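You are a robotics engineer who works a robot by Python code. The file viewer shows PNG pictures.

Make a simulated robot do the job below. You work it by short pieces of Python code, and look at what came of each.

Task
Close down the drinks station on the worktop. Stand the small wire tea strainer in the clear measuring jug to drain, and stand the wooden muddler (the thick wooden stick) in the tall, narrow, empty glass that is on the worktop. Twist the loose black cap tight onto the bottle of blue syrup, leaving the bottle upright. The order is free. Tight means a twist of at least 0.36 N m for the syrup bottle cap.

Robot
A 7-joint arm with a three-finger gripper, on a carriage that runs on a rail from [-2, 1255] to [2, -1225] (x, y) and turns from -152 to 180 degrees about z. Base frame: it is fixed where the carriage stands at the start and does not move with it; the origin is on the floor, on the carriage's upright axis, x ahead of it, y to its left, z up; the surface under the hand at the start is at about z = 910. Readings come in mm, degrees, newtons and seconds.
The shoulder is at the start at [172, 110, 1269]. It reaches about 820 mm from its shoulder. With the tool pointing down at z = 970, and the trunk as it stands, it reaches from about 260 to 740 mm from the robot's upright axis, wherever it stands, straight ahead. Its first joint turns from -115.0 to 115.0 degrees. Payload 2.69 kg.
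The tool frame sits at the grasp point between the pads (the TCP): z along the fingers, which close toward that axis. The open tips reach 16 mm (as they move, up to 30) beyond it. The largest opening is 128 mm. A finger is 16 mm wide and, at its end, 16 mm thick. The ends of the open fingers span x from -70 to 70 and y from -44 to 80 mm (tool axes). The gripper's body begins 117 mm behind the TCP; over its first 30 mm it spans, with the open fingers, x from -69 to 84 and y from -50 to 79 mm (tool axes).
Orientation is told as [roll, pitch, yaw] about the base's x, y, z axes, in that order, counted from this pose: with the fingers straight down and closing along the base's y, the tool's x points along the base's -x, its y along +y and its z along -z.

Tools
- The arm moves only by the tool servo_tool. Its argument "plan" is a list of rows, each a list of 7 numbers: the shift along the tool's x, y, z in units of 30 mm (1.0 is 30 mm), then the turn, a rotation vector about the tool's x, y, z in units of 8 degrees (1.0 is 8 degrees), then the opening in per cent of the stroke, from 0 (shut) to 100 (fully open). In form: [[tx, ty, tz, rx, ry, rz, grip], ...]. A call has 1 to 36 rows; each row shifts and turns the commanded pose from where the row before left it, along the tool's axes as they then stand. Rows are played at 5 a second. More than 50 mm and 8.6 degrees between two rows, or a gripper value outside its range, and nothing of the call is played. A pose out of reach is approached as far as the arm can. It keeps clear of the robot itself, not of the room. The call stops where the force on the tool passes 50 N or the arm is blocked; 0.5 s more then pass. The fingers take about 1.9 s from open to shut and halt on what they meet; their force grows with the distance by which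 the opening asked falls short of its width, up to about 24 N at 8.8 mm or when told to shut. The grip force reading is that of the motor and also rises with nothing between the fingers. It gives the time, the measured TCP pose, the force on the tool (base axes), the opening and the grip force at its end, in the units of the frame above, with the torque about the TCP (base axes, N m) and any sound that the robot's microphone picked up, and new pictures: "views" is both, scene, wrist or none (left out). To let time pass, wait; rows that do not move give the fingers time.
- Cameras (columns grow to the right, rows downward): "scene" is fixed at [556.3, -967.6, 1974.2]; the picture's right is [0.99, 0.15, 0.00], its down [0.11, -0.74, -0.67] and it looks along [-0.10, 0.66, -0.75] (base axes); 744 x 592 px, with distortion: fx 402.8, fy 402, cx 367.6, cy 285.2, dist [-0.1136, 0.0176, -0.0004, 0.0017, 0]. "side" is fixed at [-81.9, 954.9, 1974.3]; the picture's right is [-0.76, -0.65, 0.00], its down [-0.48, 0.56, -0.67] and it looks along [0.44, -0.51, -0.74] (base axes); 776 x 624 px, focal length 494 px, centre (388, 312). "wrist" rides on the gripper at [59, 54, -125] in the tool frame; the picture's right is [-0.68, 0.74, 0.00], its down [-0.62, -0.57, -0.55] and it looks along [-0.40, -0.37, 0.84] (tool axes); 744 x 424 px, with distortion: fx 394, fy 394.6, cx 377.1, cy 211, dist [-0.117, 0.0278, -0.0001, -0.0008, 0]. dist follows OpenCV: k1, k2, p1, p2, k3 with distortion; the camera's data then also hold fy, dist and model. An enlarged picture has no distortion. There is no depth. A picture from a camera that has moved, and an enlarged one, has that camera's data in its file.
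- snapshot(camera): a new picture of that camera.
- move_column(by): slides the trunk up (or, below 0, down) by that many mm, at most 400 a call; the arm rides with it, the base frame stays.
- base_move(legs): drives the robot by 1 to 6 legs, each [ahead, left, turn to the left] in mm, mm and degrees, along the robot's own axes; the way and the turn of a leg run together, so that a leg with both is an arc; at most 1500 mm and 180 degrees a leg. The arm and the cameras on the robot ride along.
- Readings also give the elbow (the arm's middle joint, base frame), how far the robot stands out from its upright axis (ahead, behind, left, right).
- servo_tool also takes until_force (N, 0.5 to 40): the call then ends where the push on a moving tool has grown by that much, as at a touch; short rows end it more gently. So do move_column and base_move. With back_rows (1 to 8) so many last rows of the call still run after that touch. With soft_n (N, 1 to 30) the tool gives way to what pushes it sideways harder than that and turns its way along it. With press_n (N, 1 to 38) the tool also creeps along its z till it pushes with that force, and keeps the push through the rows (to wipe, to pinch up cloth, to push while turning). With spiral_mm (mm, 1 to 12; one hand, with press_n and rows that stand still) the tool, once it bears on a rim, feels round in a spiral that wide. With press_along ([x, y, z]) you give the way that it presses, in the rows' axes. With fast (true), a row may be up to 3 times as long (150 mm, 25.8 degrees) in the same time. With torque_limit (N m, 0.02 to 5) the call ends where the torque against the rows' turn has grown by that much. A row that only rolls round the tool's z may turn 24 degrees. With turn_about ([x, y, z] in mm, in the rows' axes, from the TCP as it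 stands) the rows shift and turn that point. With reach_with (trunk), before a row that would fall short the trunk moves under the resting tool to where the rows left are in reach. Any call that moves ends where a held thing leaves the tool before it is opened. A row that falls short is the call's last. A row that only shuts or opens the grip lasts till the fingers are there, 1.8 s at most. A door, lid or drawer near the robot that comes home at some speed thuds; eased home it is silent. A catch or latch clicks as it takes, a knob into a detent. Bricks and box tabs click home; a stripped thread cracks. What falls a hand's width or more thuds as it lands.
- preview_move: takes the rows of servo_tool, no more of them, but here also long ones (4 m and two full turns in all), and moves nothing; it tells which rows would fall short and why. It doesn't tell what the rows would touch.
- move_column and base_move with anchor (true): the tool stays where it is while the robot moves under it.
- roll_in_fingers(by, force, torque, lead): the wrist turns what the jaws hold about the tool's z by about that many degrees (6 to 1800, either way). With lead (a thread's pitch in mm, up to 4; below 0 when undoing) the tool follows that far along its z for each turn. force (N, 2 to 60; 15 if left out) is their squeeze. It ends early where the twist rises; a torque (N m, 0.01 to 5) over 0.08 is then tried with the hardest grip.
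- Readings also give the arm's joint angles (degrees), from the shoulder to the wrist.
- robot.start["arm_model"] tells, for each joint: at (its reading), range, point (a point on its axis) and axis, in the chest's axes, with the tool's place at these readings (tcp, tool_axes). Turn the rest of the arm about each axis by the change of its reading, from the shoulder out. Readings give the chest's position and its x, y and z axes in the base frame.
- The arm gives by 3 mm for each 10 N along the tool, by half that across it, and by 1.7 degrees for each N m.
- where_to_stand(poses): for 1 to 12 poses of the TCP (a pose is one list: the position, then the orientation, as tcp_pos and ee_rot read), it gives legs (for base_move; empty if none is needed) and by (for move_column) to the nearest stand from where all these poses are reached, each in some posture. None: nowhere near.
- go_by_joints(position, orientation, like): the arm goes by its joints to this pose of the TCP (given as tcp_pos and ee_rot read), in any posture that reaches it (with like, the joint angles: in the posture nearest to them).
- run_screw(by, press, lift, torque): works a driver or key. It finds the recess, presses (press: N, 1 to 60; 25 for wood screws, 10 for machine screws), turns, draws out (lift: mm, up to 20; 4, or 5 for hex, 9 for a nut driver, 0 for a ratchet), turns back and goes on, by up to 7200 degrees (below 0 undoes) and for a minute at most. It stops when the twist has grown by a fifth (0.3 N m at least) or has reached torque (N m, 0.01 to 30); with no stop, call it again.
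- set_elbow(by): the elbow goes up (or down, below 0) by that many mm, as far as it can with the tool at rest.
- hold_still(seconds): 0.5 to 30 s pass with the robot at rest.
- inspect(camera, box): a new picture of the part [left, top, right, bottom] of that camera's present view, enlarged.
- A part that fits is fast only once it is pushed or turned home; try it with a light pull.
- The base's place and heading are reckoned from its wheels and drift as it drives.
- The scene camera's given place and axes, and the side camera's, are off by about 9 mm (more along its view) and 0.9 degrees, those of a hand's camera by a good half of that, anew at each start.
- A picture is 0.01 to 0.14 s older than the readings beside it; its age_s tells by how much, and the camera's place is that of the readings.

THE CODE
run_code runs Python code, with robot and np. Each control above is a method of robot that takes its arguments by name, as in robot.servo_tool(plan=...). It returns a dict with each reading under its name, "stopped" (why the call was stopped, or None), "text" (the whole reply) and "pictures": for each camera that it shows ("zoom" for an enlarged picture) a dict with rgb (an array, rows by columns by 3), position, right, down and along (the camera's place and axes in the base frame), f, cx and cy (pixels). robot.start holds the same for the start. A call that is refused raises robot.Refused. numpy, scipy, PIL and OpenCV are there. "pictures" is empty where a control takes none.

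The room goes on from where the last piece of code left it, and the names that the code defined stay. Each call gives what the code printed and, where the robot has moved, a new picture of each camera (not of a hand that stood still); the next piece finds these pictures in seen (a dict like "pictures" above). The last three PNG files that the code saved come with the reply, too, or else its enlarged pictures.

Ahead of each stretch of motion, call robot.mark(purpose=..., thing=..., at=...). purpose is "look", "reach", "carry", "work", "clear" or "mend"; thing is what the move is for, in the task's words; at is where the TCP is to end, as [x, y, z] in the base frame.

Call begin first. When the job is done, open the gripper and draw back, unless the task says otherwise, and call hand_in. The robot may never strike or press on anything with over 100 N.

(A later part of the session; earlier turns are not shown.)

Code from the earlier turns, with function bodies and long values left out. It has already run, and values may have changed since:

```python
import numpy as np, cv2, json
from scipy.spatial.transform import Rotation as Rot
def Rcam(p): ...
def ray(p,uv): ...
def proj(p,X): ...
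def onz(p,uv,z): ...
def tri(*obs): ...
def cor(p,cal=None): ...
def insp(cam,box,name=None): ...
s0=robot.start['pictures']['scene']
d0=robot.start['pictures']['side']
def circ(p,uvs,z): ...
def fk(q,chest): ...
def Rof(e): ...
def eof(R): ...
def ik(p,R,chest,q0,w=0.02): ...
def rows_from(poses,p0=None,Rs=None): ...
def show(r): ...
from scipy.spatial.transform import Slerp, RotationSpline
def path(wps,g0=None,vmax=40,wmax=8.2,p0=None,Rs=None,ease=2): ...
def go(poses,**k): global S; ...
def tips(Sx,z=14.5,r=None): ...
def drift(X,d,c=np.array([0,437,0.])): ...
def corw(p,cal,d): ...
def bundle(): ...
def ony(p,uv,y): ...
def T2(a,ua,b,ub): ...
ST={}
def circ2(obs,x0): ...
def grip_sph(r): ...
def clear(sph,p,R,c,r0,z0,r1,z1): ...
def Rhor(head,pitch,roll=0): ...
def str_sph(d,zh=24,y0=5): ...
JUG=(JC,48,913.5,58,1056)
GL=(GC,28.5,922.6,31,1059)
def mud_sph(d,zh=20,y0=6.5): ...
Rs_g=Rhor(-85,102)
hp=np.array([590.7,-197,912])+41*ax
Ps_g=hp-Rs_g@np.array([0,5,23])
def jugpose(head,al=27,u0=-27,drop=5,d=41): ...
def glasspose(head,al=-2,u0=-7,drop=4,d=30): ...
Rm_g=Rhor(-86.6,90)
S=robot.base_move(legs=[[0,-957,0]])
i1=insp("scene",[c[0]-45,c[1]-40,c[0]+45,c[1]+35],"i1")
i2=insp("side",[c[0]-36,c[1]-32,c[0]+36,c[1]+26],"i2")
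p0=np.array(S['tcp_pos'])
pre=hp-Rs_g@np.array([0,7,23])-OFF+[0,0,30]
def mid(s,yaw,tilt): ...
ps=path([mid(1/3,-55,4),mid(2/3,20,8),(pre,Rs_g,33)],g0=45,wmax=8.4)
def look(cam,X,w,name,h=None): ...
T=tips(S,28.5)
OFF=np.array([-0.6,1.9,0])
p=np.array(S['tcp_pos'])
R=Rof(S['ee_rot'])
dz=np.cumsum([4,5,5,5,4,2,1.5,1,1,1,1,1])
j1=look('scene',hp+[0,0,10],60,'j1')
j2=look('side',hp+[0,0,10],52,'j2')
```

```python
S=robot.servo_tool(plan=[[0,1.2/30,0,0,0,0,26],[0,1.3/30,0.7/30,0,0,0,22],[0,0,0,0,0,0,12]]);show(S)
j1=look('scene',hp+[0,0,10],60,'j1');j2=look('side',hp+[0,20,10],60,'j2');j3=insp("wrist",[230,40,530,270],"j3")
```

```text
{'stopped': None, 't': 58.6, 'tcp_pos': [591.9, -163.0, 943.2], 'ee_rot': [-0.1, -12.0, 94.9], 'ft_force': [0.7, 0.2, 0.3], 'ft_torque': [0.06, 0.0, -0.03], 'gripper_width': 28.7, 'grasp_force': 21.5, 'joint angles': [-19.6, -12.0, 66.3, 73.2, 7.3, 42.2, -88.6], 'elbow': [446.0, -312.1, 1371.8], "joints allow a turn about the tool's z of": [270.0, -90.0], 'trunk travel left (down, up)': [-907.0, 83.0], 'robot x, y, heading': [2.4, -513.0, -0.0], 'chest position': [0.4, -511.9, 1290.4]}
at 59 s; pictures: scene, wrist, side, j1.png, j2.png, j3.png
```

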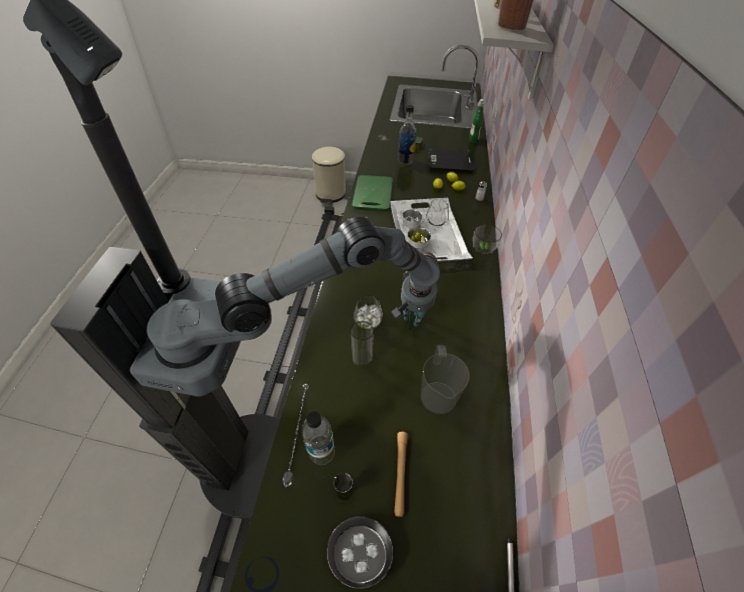

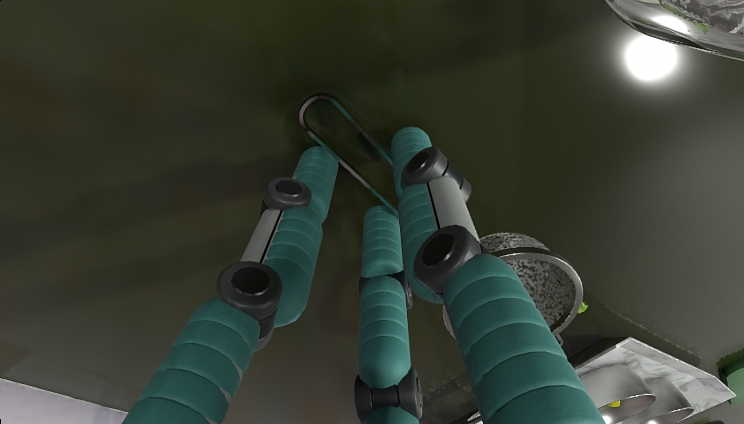

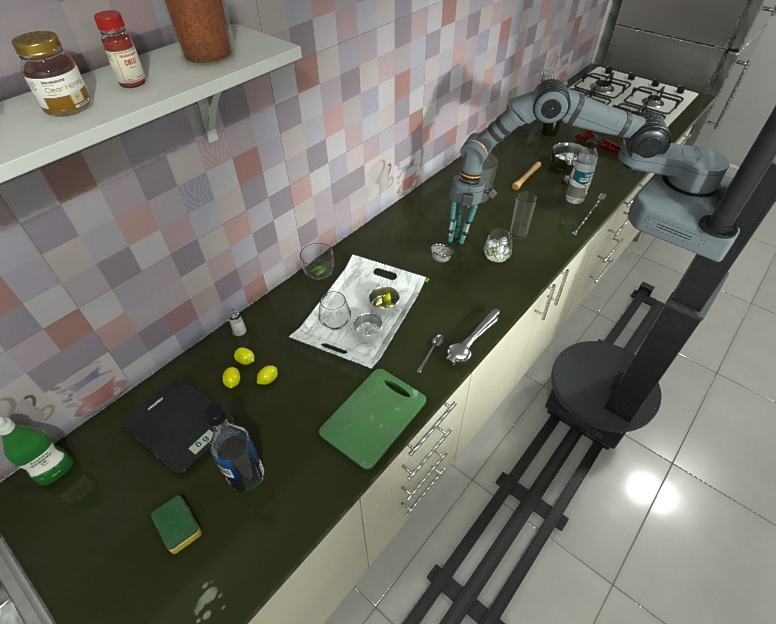

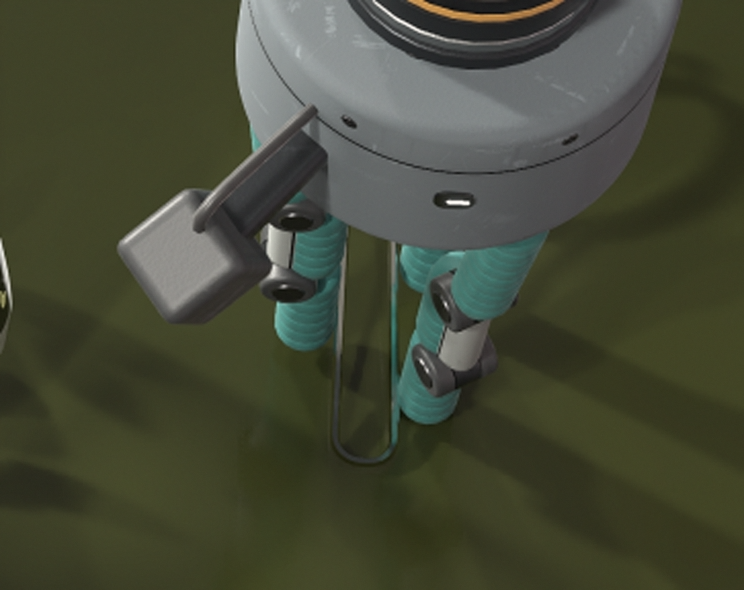

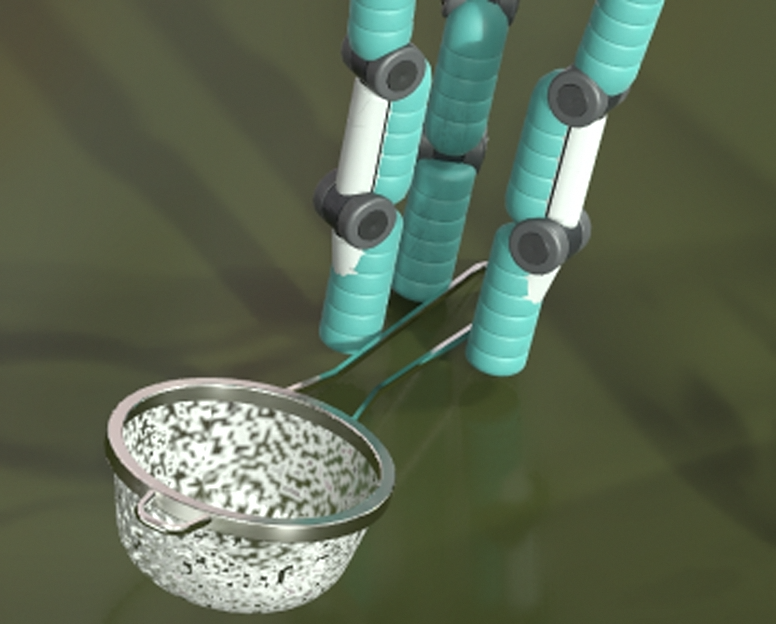

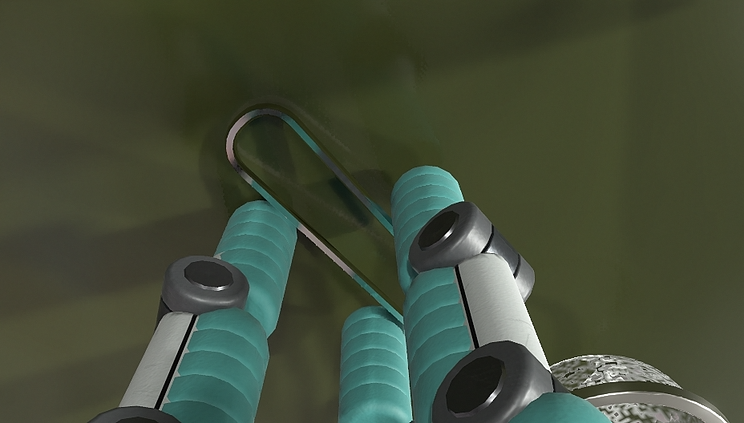

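```python
pw=np.array(S['tcp_pos'])+OFF;Rw=Rof(S['ee_rot'])
for n in ('end','rim','hook'): print(n,Rw.T@(ST[n]+[-1,0,0]-pw))
HJ=-45
pj,Rj=jugpose(HJ,al=27,u0=-27,drop=5);pj=pj-OFF
sl=Slerp([0,1],Rot.from_matrix([Rw,Rj]))
p=np.array(S['tcp_pos'])
hov=pj+[0,0,160]
wps=[(p+[0,0,50],sl(0.05).as_matrix(),12),(p+[25,-70,205],sl(0.5).as_matrix(),12),(hov+[-18,38,14],sl(0.9).as_matrix(),12),(hov,Rj,12)]
ps=path(wps,g0=12,vmax=30,wmax=6)
SS=str_sph(41);G22=grip_sph(22.4)
ICE=(np.array([446.5,-182]),42,910,32,998)
for P,R,g in ps:
    W=SS[:,:3]@R.T+P+OFF
    print(P,'low',W[:,2].min().round(),[round(min(clear(SS,P+OFF,R,*o)[0],clear(G22,P+OFF,R,*o)[0])) for o in (JUG,GL,ICE)])
print(len(ps),robot.preview_move(plan=rows_from(ps+[(pj,Rj,12)]))['text'])
```

```text
end [40.3  3.9 22.8]
rim [-100.6    4.4   18. ]
hook [-147.3    4.7   18.5]
[ 591.9 -163.   952.6] low 913.0 [139, 62, 72]
[ 591.9 -163.   971.5] low 930.0 [144, 69, 74]
[ 591.9 -163.1  999.4] low 953.0 [157, 86, 77]
[ 593.2 -166.7 1025.6] low 970.0 [174, 109, 84]
[ 595.8 -174.2 1051.6] low 987.0 [162, 133, 92]
[ 599.5 -185.  1076.8] low 1003.0 [148, 140, 94]
[ 604.1 -198.  1100.5] low 1018.0 [136, 140, 92]
[ 609.3 -212.3 1122.2] low 1031.0 [129, 139, 94]
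[ 614.7 -227.2 1141.4] low 1043.0 [126, 141, 98]
[ 621.2 -244.2 1159.8] low 1054.0 [128, 142, 108]
[ 629.3 -264.6 1177.7] low 1065.0 [129, 132, 123]
[ 638.1 -286.4 1193.5] low 1076.0 [122, 126, 137]
[ 647.6 -309.1 1207.6] low 1086.0 [98, 125, 154]
[ 657.6 -332.8 1219.4] low 1094.0 [77, 129, 176]
[ 668.2 -357.5 1228.6] low 1100.0 [58, 139, 201]
[ 679.4 -382.9 1233.9] low 1101.0 [45, 154, 230]
[ 691.  -408.4 1231.7] low 1094.0 [36, 172, 259]
[ 698.6 -424.1 1224.5] low 1084.0 [32, 186, 277]
[ 702.3 -431.8 1220.5] low 1079.0 [37, 183, 274]
19 every row is in reach
at 59 s; pictures: scene, wrist, side
```

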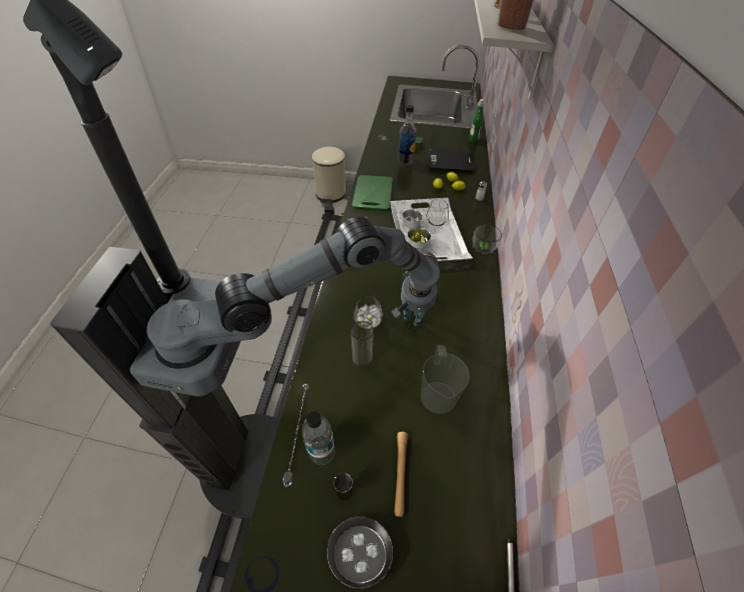

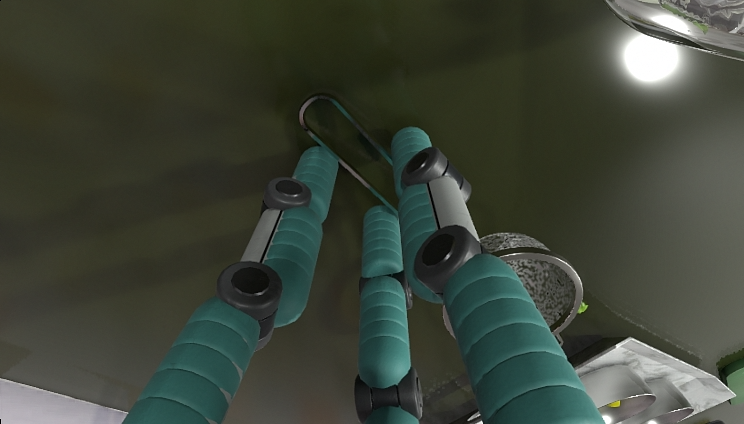

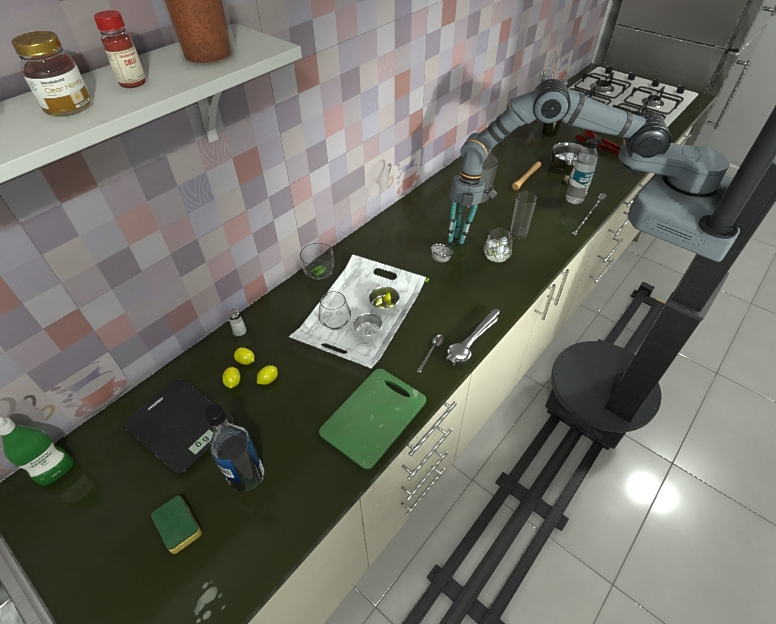

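```python
robot.mark(purpose="carry",thing="small wire tea strainer",at=[float(v) for v in pj])
go(ps)
X=np.array([690,-425,1140])
k1=look('scene',X,120,'k1');k2=look('side',X,110,'k2')
pw=np.array(S['tcp_pos'])+OFF;Rw=Rof(S['ee_rot'])
LS=np.array([[40.3,3.9,22.8],[-100.6,4.4,18],[-147.3,4.7,18.5]])
print(proj(cor(k1),LS@Rw.T+pw),proj(cor(k2),LS@Rw.T+pw))
```

```text
{'stopped': None, 't': 62.9, 'tcp_pos': [705.3, -432.1, 1221.0], 'ee_rot': [-0.1, 62.7, 135.3], 'ft_force': [-0.4, -0.3, -0.5], 'ft_torque': [0.0, 0.0, -0.02], 'gripper_width': 28.7, 'grasp_force': 21.3, 'joint angles': [-18.8, -14.0, 36.4, 101.9, -99.7, 72.9, -67.6], 'elbow': [377.2, -352.6, 1499.7], "joints allow a turn about the tool's z of": [300.0, -100.0], 'trunk travel left (down, up)': [-907.0, 83.0], 'robot x, y, heading': [2.4, -513.0, -0.0], 'chest position': [0.1, -512.0, 1290.4]}
[[529.3 236. ]
 [335.3 284.9]
 [284.2 302.9]] [[394.7  43.1]
 [392.5 362.3]
 [391.  464.2]]
at 63 s; pictures: scene, wrist, side, k1.png, k2.png
```

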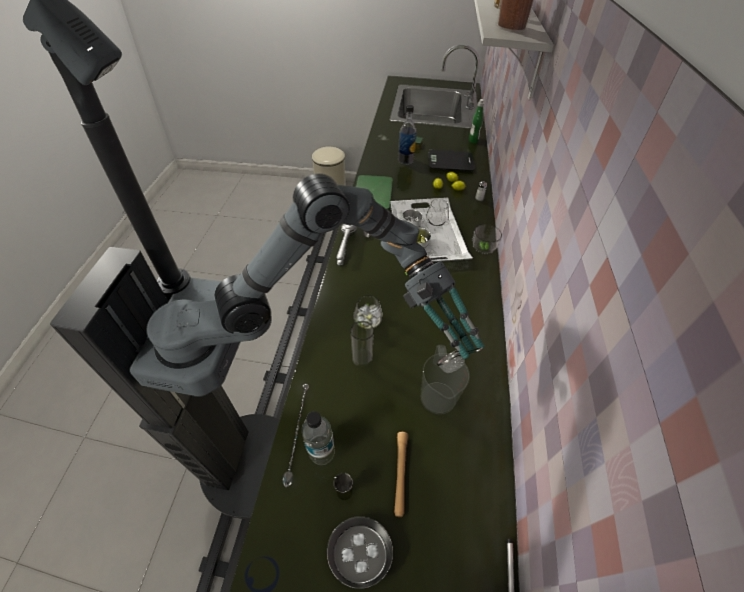

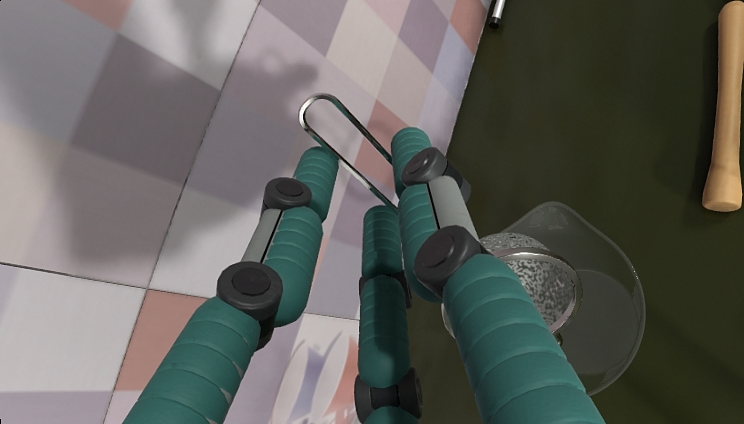

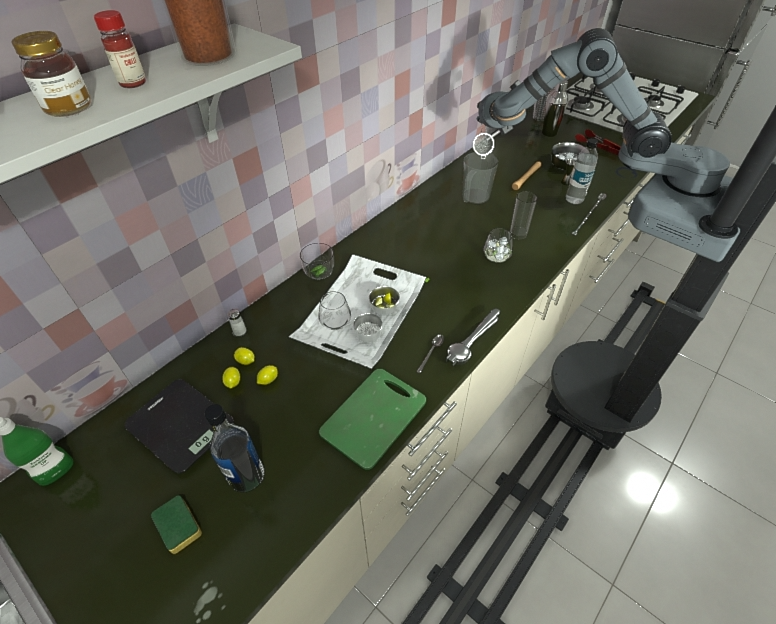

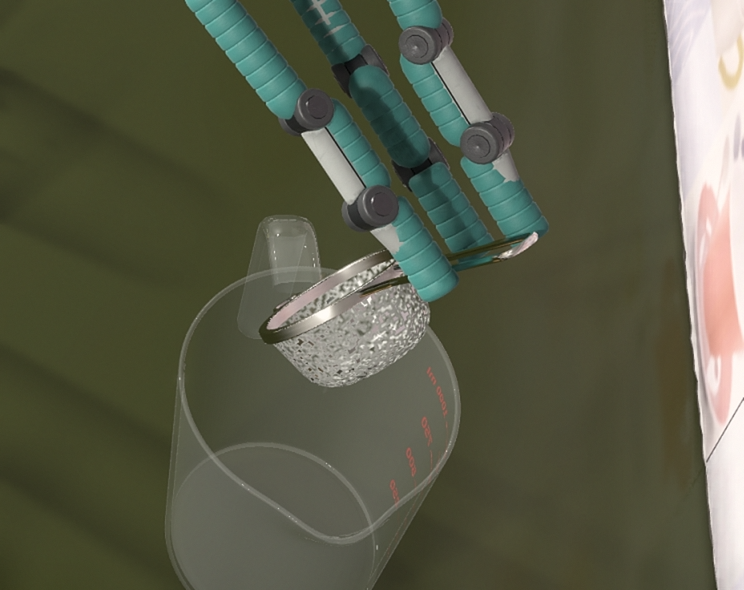

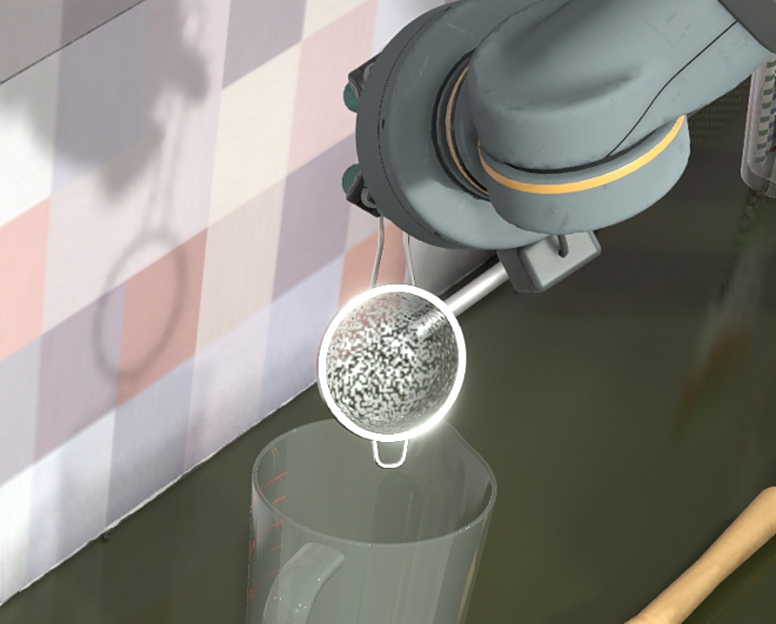

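```python
SS=str_sph(40.3,23,4.4);SS[:,2]+=(SS[:,0]-40)*0.027
G26=grip_sph(26)
hd=np.array([np.cos(np.radians(HJ)),np.sin(np.radians(HJ)),0]);lat=Rj[:,1]
for du in (-3,0,3):
    for dl in (-3,0,3):
        print(du,dl,[(dz,round(clear(G26,pj+OFF+du*hd+dl*lat+[0,0,dz],Rj,*JUG)[0],1),round(clear(SS,pj+OFF+du*hd+dl*lat+[0,0,dz],Rj,*JUG)[0],1)) for dz in (30,15,4,0,-3)])
print((SS[:,:3]@Rj.T+pj)[:,2].min())
ps=path([(pj+[0,0,32],Rj,12)],g0=12,vmax=26)
go(ps)
X=np.array([690,-425,1040])
k1=look('scene',X,120,'k1');k2=look('side',X,110,'k2')
```

```text
-3 -3 [(30, np.float64(14.7), np.float64(9.7)), (15, np.float64(9.9), np.float64(8.7)), (4, np.float64(1.2), np.float64(7.9)), (0, np.float64(-2.5), np.float64(7.6)), (-3, np.float64(-5.0), np.float64(7.4))]
-3 0 [(30, np.float64(16.5), np.float64(12.4)), (15, np.float64(8.8), np.float64(11.4)), (4, np.float64(1.6), np.float64(10.6)), (0, np.float64(-1.9), np.float64(10.3)), (-3, np.float64(-4.6), np.float64(10.1))]
-3 3 [(30, np.float64(18.0), np.float64(10.8)), (15, np.float64(7.5), np.float64(9.8)), (4, np.float64(2.1), np.float64(9.0)), (0, np.float64(-1.5), np.float64(8.7)), (-3, np.float64(-4.3), np.float64(8.5))]
0 -3 [(30, np.float64(12.4), np.float64(11.0)), (15, np.float64(8.0), np.float64(9.9)), (4, np.float64(2.2), np.float64(9.1)), (0, np.float64(-1.3), np.float64(8.9)), (-3, np.float64(-4.0), np.float64(8.7))]
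0 0 [(30, np.float64(14.1), np.float64(13.7)), (15, np.float64(6.9), np.float64(12.7)), (4, np.float64(2.9), np.float64(11.9)), (0, np.float64(-0.8), np.float64(11.6)), (-3, np.float64(-3.3), np.float64(10.4))]
0 3 [(30, np.float64(15.6), np.float64(12.1)), (15, np.float64(5.5), np.float64(11.0)), (4, np.float64(1.7), np.float64(10.2)), (0, np.float64(-0.2), np.float64(10.0)), (-3, np.float64(-3.0), np.float64(9.8))]
3 -3 [(30, np.float64(10.1), np.float64(11.9)), (15, np.float64(5.9), np.float64(10.8)), (4, np.float64(1.9), np.float64(10.0)), (0, np.float64(-0.1), np.float64(8.7)), (-3, np.float64(-2.8), np.float64(7.5))]
3 0 [(30, np.float64(11.7), np.float64(14.8)), (15, np.float64(4.6), np.float64(13.7)), (4, np.float64(0.5), np.float64(11.1)), (0, np.float64(0.3), np.float64(9.2)), (-3, np.float64(-2.3), np.float64(7.9))]
3 3 [(30, np.float64(13.1), np.float64(13.0)), (15, np.float64(3.3), np.float64(12.0)), (4, np.float64(-0.9), np.float64(10.8)), (0, np.float64(-1.2), np.float64(8.9)), (-3, np.float64(-1.7), np.float64(7.6))]
921.1709450149518
{'stopped': None, 't': 64.8, 'tcp_pos': [701.6, -431.3, 1093.3], 'ee_rot': [-0.1, 63.0, 134.9], 'ft_force': [0.4, 0.5, -0.6], 'ft_torque': [-0.04, 0.02, -0.01], 'gripper_width': 28.7, 'grasp_force': 21.4, 'joint angles': [-16.4, -17.5, 55.6, 102.1, -109.0, 71.7, -45.0], 'elbow': [421.8, -326.0, 1424.6], "joints allow a turn about the tool's z of": [280.0, -120.0], 'trunk travel left (down, up)': [-907.0, 83.0], 'robot x, y, heading': [2.4, -513.0, -0.0], 'chest position': [0.3, -511.9, 1290.4]}
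at 65 s; pictures: scene, wrist, side, k1.png, k2.png
```

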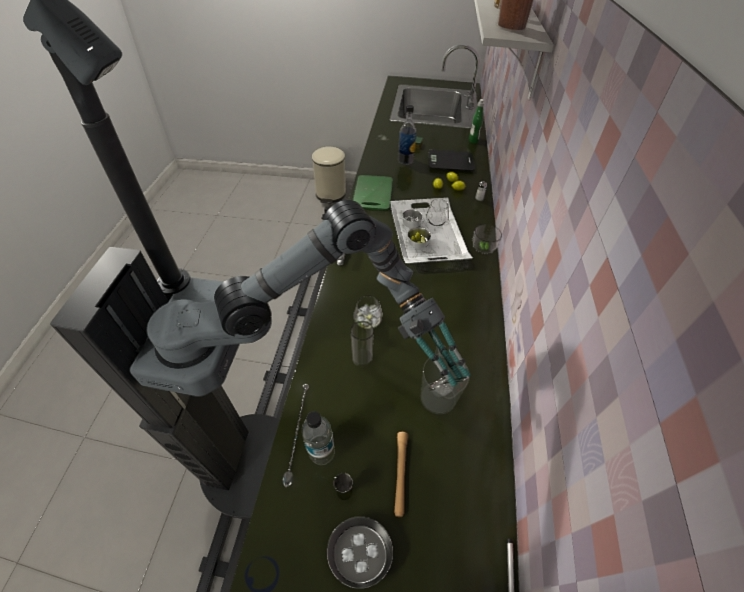

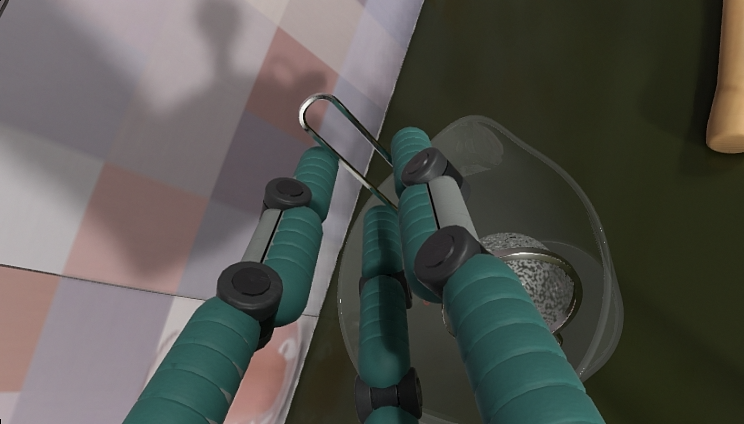

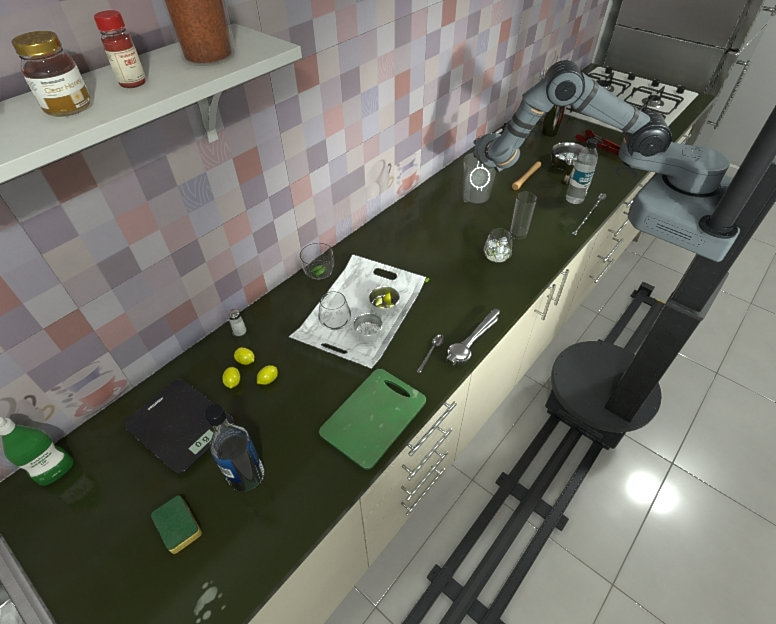

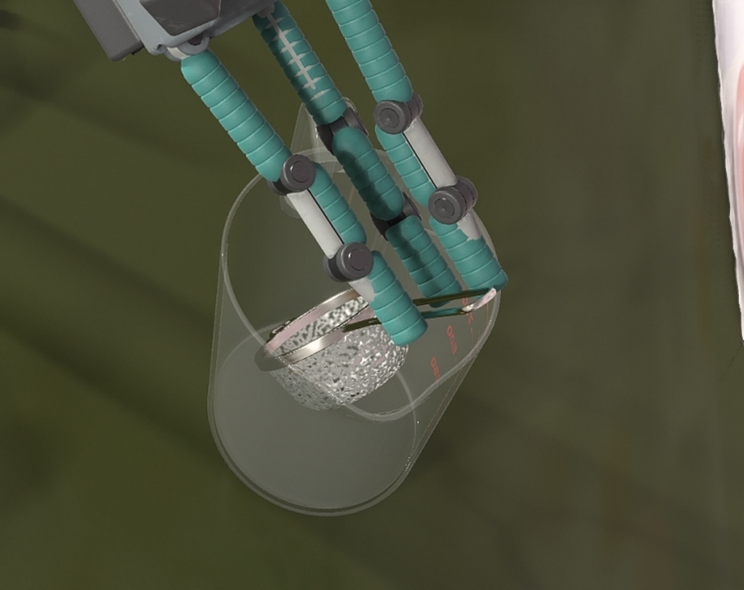

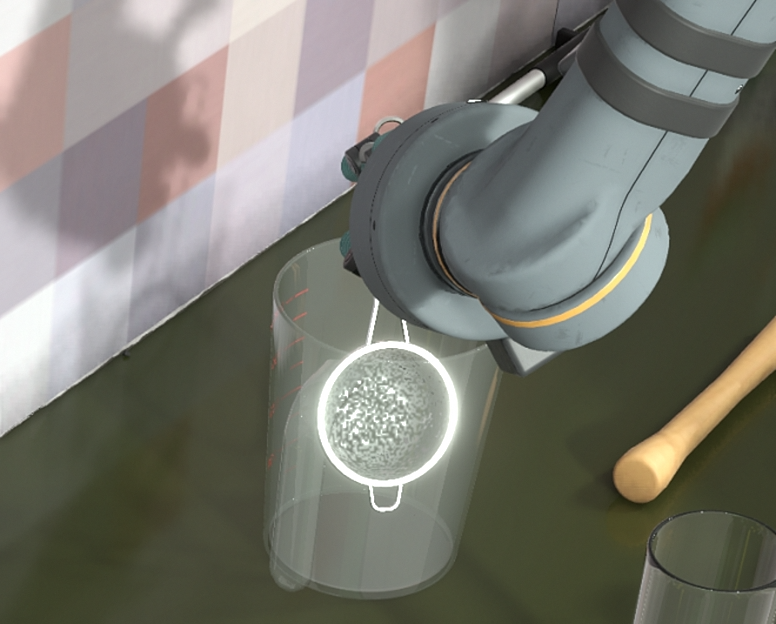

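```python
best=None
for al in (25,27,29):
    R=Rhor(HJ,al)
    for du in np.arange(-4,5,1):
        for dl in np.arange(-3,4,1):
            for dz in np.arange(-2,10,1):
                P=pj+OFF+du*hd+dl*lat+[0,0,dz]
                c=min(clear(G26,P,R,*JUG)[0],clear(SS,P,R,*JUG)[0])
                if c>=2.8:
                    lo=(SS[:,:3]@R.T+P)[:,2].min()
                    if best is None or lo<best[0]: best=(lo,al,du,dl,dz,c)
                    break
print(best)
tgt=pj+[0,0,4]
p=np.array(S['tcp_pos'])
go([(p+(tgt-p)*s,Rj,12) for s in (0.17,0.34,0.51,0.68,0.82,0.93,1)],until_force=3)
X=np.array([690,-425,1020])
k1=look('scene',X,110,'k1')
print(clear(G26,np.array(S['tcp_pos'])+OFF,Rof(S['ee_rot']),*JUG))
```

```text
(np.float64(925.0300168755939), 29, np.int64(-2), np.int64(3), np.int64(2), np.float64(2.8571141129906295))
{'stopped': None, 't': 66.4, 'tcp_pos': [702.2, -434.0, 1064.2], 'ee_rot': [0.0, 63.0, 135.0], 'ft_force': [-0.4, -0.1, -0.5], 'ft_torque': [0.0, 0.01, 0.01], 'gripper_width': 28.7, 'grasp_force': 21.6, 'joint angles': [-16.2, -17.7, 60.7, 99.7, -110.5, 71.8, -42.0], 'elbow': [433.9, -317.5, 1401.6], "joints allow a turn about the tool's z of": [280.0, -130.0], 'trunk travel left (down, up)': [-907.0, 83.0], 'robot x, y, heading': [2.4, -513.0, -0.0], 'chest position': [0.5, -511.8, 1290.4]}
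(np.float64(1.0772359892607621), array([ 3.9, 29.9, 27. ,  2.5]))
at 66 s; pictures: scene, wrist, side, k1.png
```

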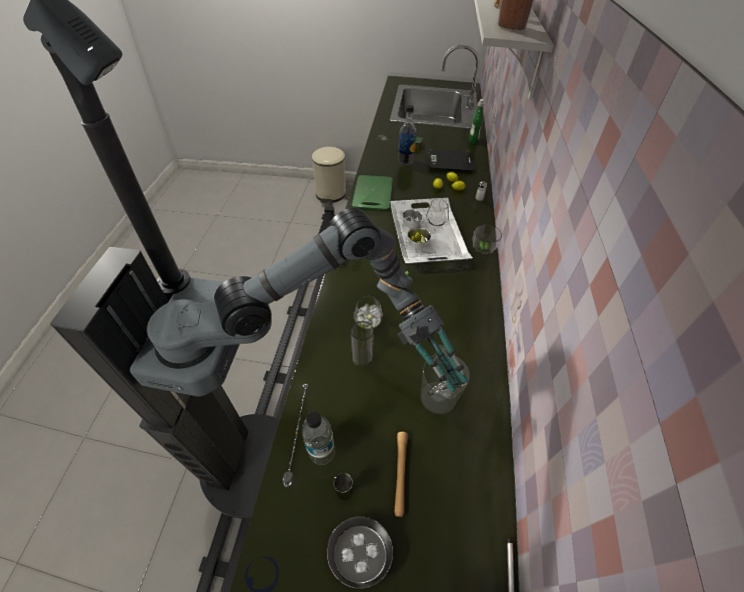

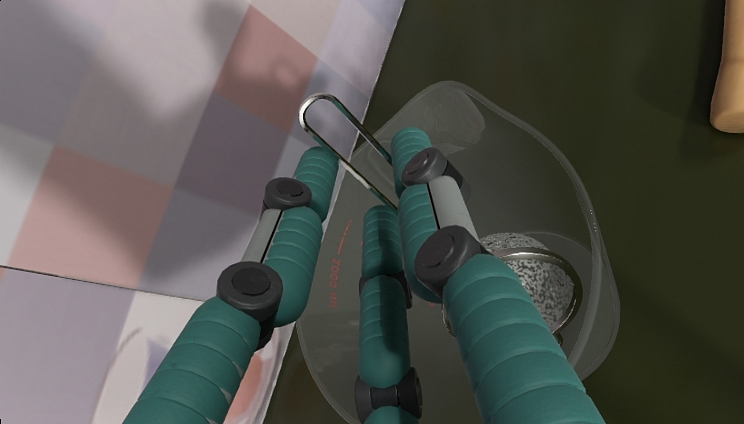

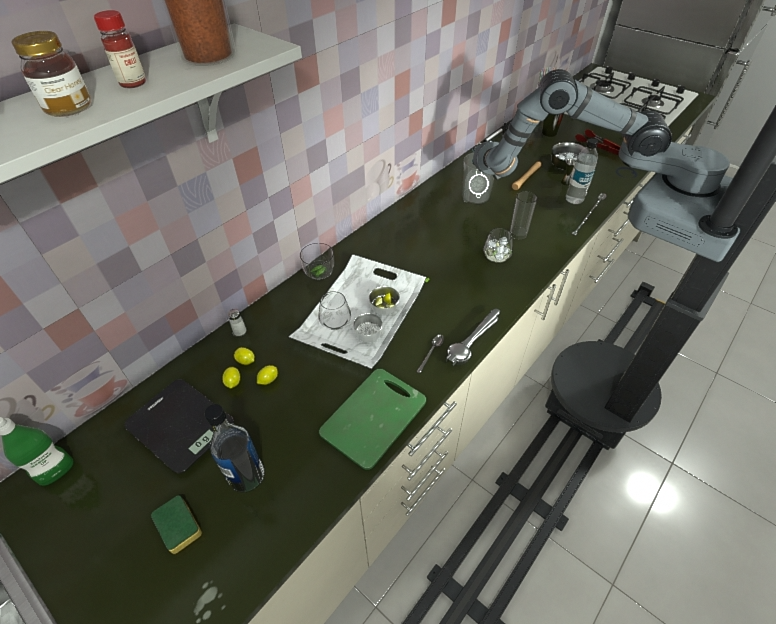

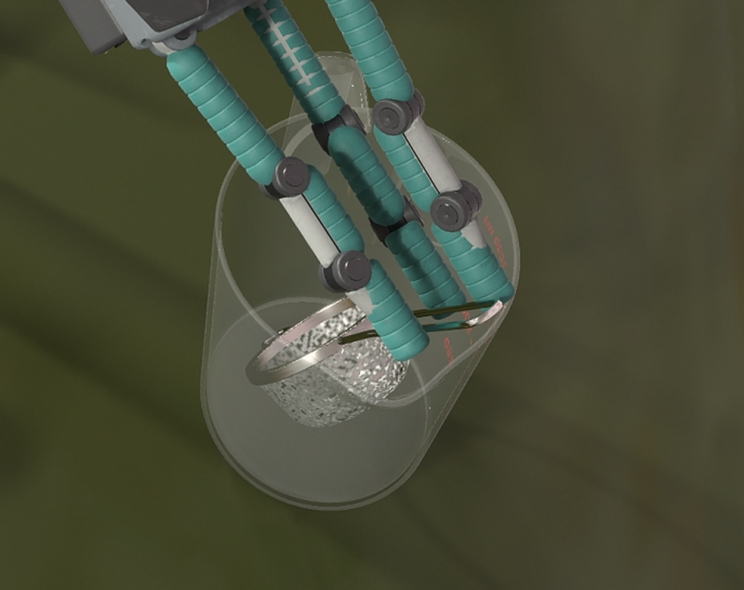

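```python
robot.mark(purpose="clear",thing="small wire tea strainer",at=[690,-421,1095])
S=robot.servo_tool(plan=[[0,0,0,0,0,0,28],[0,0,0,0,0,0,28],[1/30,0,-5/30,0,0,0,28],[4/30,0,-10/30,0,0,0,28],[10/30,0,-14/30,0,0,0,28]]);show(S)
X=np.array([690,-425,1020])
k1=look('scene',X,110,'k1');k2=look('side',X,100,'k2')
```

```text
{'stopped': None, 't': 68.1, 'tcp_pos': [687.4, -419.8, 1092.2], 'ee_rot': [-0.1, 62.9, 135.2], 'ft_force': [0.2, 0.3, 0.5], 'ft_torque': [-0.01, -0.03, -0.02], 'gripper_width': 35.5, 'grasp_force': 0.0, 'joint angles': [-17.6, -18.7, 55.4, 103.5, -107.8, 72.7, -44.1], 'elbow': [414.5, -313.0, 1426.2], "joints allow a turn about the tool's z of": [280.0, -130.0], 'trunk travel left (down, up)': [-907.0, 83.0], 'robot x, y, heading': [2.4, -513.0, -0.0], 'chest position': [0.2, -512.0, 1290.4]}
at 68 s; pictures: scene, wrist, side, k1.png, k2.png
```

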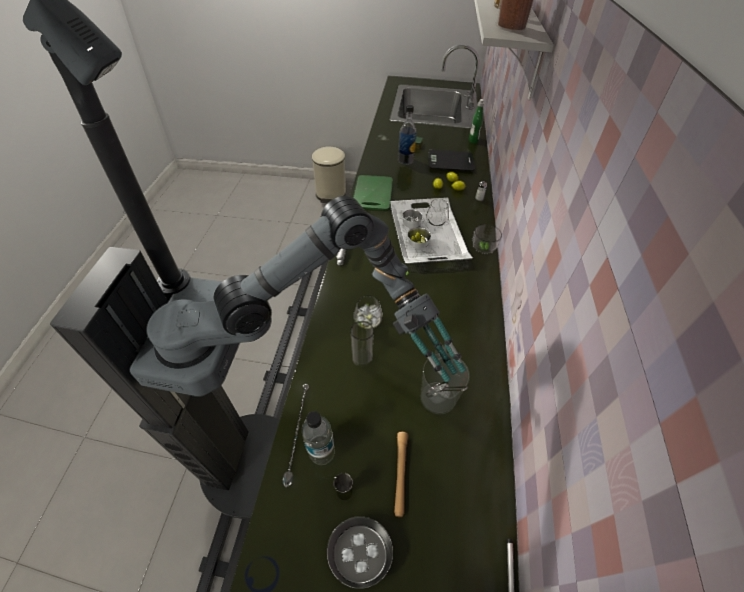

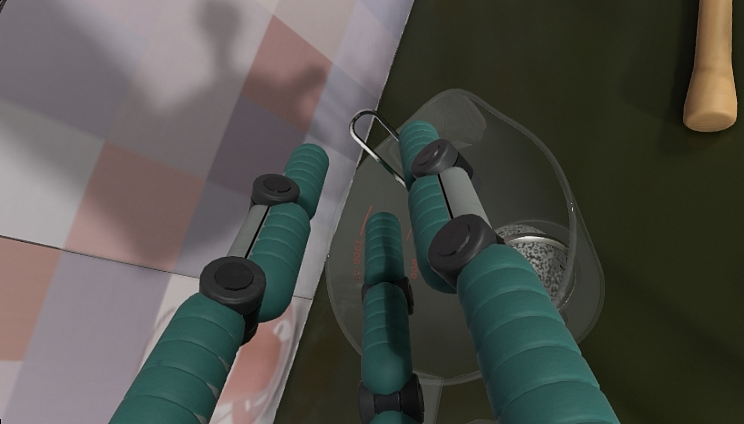

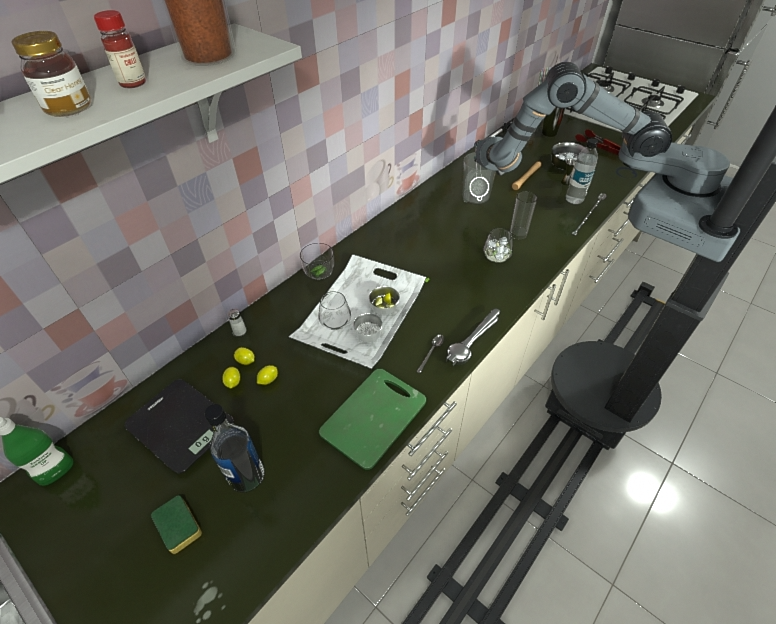

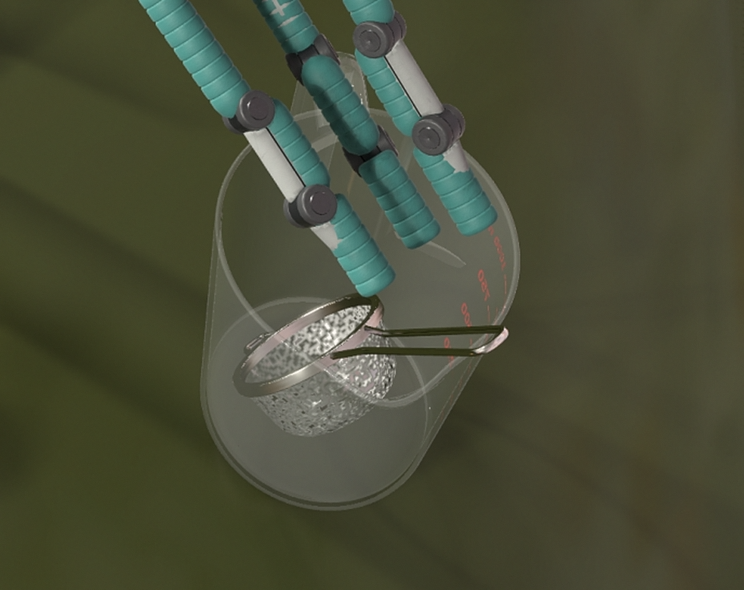

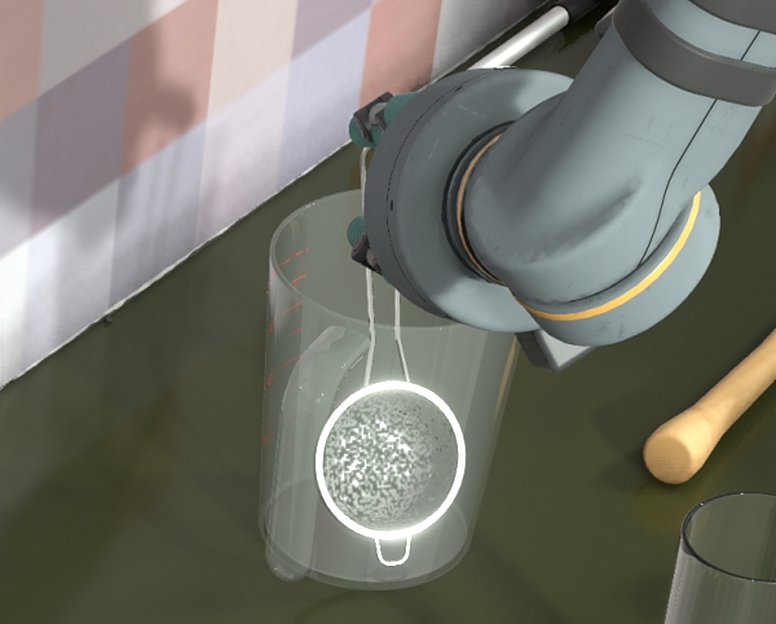

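```python
tail=np.array([608.3,-747,922]);head=np.array([596.3,-545,924]);am=(head-tail)/np.linalg.norm(head-tail)
mp=tail+31*am
Pm=mp-Rm_g@np.array([0,6.5,20])-OFF;Pm[2]=942.5
p=np.array(S['tcp_pos']);sl=Slerp([0,1],Rot.from_matrix([Rof(S['ee_rot']),Rm_g]))
ps=path([(p+[-22,-20,32],sl(0.12).as_matrix(),30),((630,-560,1105),sl(0.6).as_matrix(),38),(Pm+[1,12,65],sl(0.97).as_matrix(),42),(Pm+[0,0,32],Rm_g,42)],g0=28,vmax=36,wmax=7.5)
WB=(np.array([395,-627]),35,910,20,1143);G30=grip_sph(33)
cl=[min(clear(G30,P+OFF,R,*o)[0] for o in (JUG,GL,WB)) for P,R,g in ps];print(np.array(cl))
pv=robot.preview_move(plan=rows_from(ps))['text'];print(pv)
if min(cl)>8 and pv.startswith('every'):
    robot.mark(purpose="reach",thing="wooden muddler",at=[float(v) for v in Pm])
    go(ps)
    j1=look('scene',mp+[0,40,20],130,'j1');j2=look('side',mp+[0,30,20],52,'j2');j3=insp("wrist",[200,20,600,340],"j3")
    print(proj(cor(j1),tips(S,28.5)+OFF),proj(cor(j2),tips(S,28.5)+OFF))
```

```text
[ 24.9  38.5  39.3  25.1  18.9  28.1  47.1  68.2  90.6 115.3 141.1 143.1 148.3 149.8 150.5]
every row is in reach
{'stopped': None, 't': 71.5, 'tcp_pos': [613.3, -718.2, 973.5], 'ee_rot': [0.1, 0.2, 93.0], 'ft_force': [-0.1, 0.3, 0.5], 'ft_torque': [0.0, 0.03, 0.01], 'gripper_width': 54.1, 'grasp_force': 0.0, 'joint angles': [22.0, -2.3, 57.2, 84.7, -11.9, 44.2, -123.8], 'elbow': [452.9, -655.3, 1416.0], "joints allow a turn about the tool's z of": [310.0, -50.0], 'trunk travel left (down, up)': [-907.0, 83.0], 'robot x, y, heading': [2.4, -513.0, -0.0], 'chest position': [0.4, -512.0, 1290.4]}
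[[295.9 374.2]
 [411.7 465.6]
 [415.8 314. ]] [[560.  299.6]
 [427.2 186.8]
 [322.2 286.2]]
at 71 s; pictures: scene, wrist, side, j1.png, j2.png, j3.png
```

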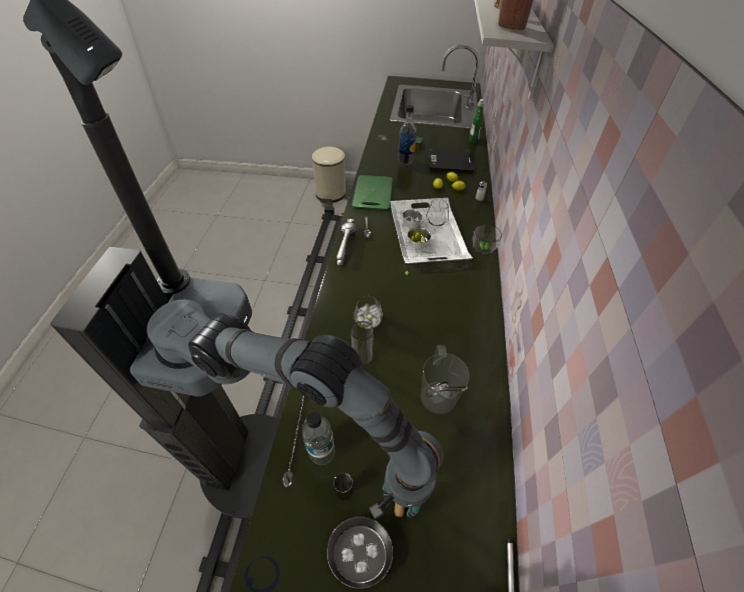

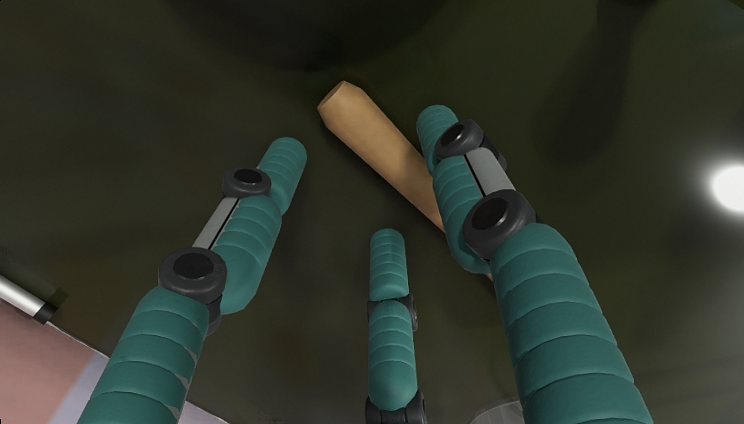

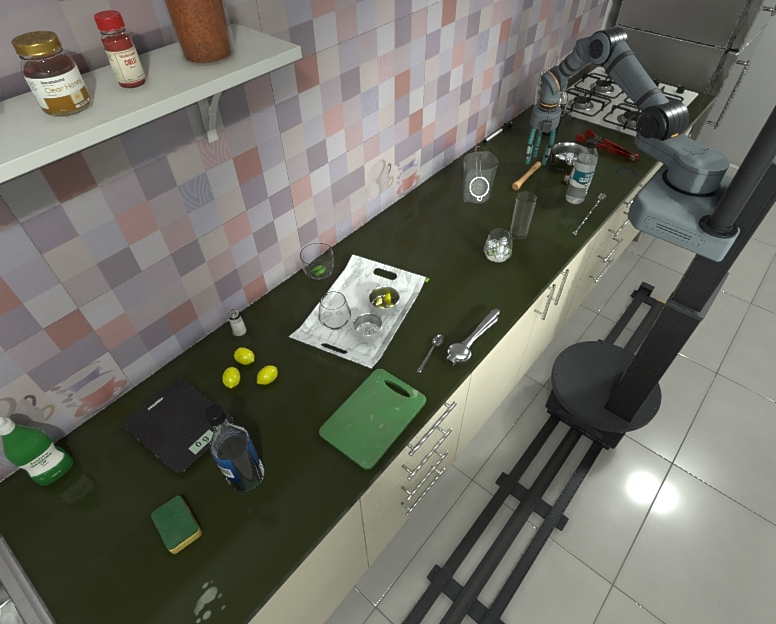

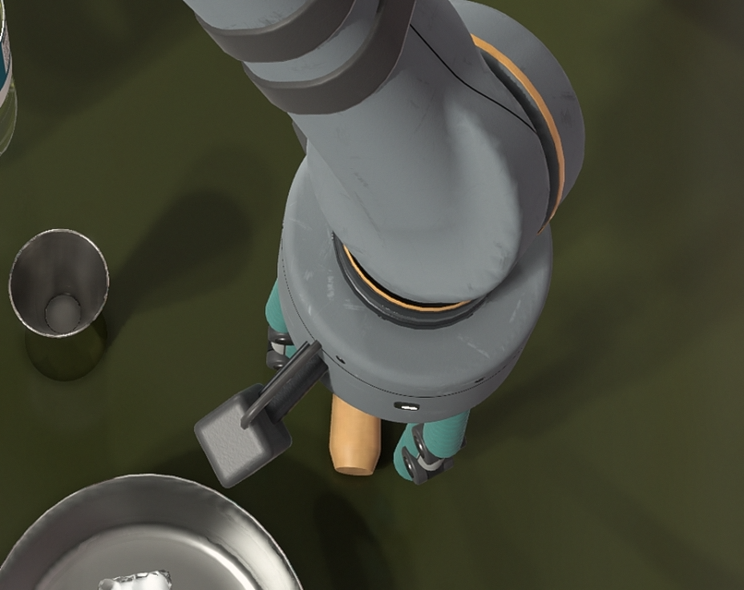

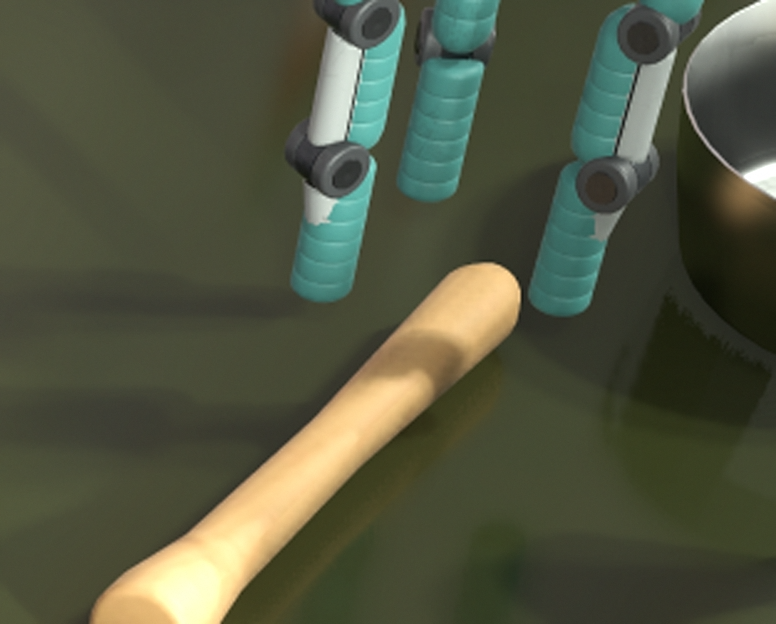

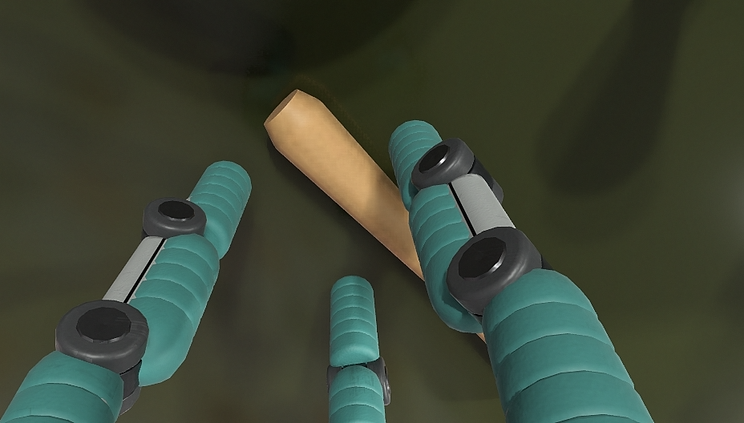

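```python
print(onz(cor(j3),(281,107),922)+OFF, tail)
Pm2=Pm+2*am;Pm2[2]=942.5
ps=path([(Pm2,Rm_g,39)],g0=42,vmax=14)
ps+=[(Pm2,Rm_g,14)]
go(ps)
j2=look('side',mp+[0,60,20],70,'j2');j3=insp("wrist",[200,20,600,340],"j3")
```

```text
[ 608.3 -747.   922. ] [ 608.3 -747.   922. ]
{'stopped': None, 't': 73.6, 'tcp_pos': [612.7, -714.3, 942.5], 'ee_rot': [0.1, 0.3, 93.0], 'ft_force': [-0.1, -0.2, -0.2], 'ft_torque': [0.0, -0.03, 0.02], 'gripper_width': 32.8, 'grasp_force': 23.5, 'joint angles': [21.7, -2.3, 61.6, 83.9, -10.9, 40.0, -122.3], 'elbow': [462.2, -658.0, 1393.9], "joints allow a turn about the tool's z of": [310.0, -50.0], 'trunk travel left (down, up)': [-907.0, 83.0], 'robot x, y, heading': [2.4, -513.0, -0.0], 'chest position': [0.3, -511.9, 1290.4]}
at 74 s; pictures: scene, wrist, side, j2.png, j3.png
```

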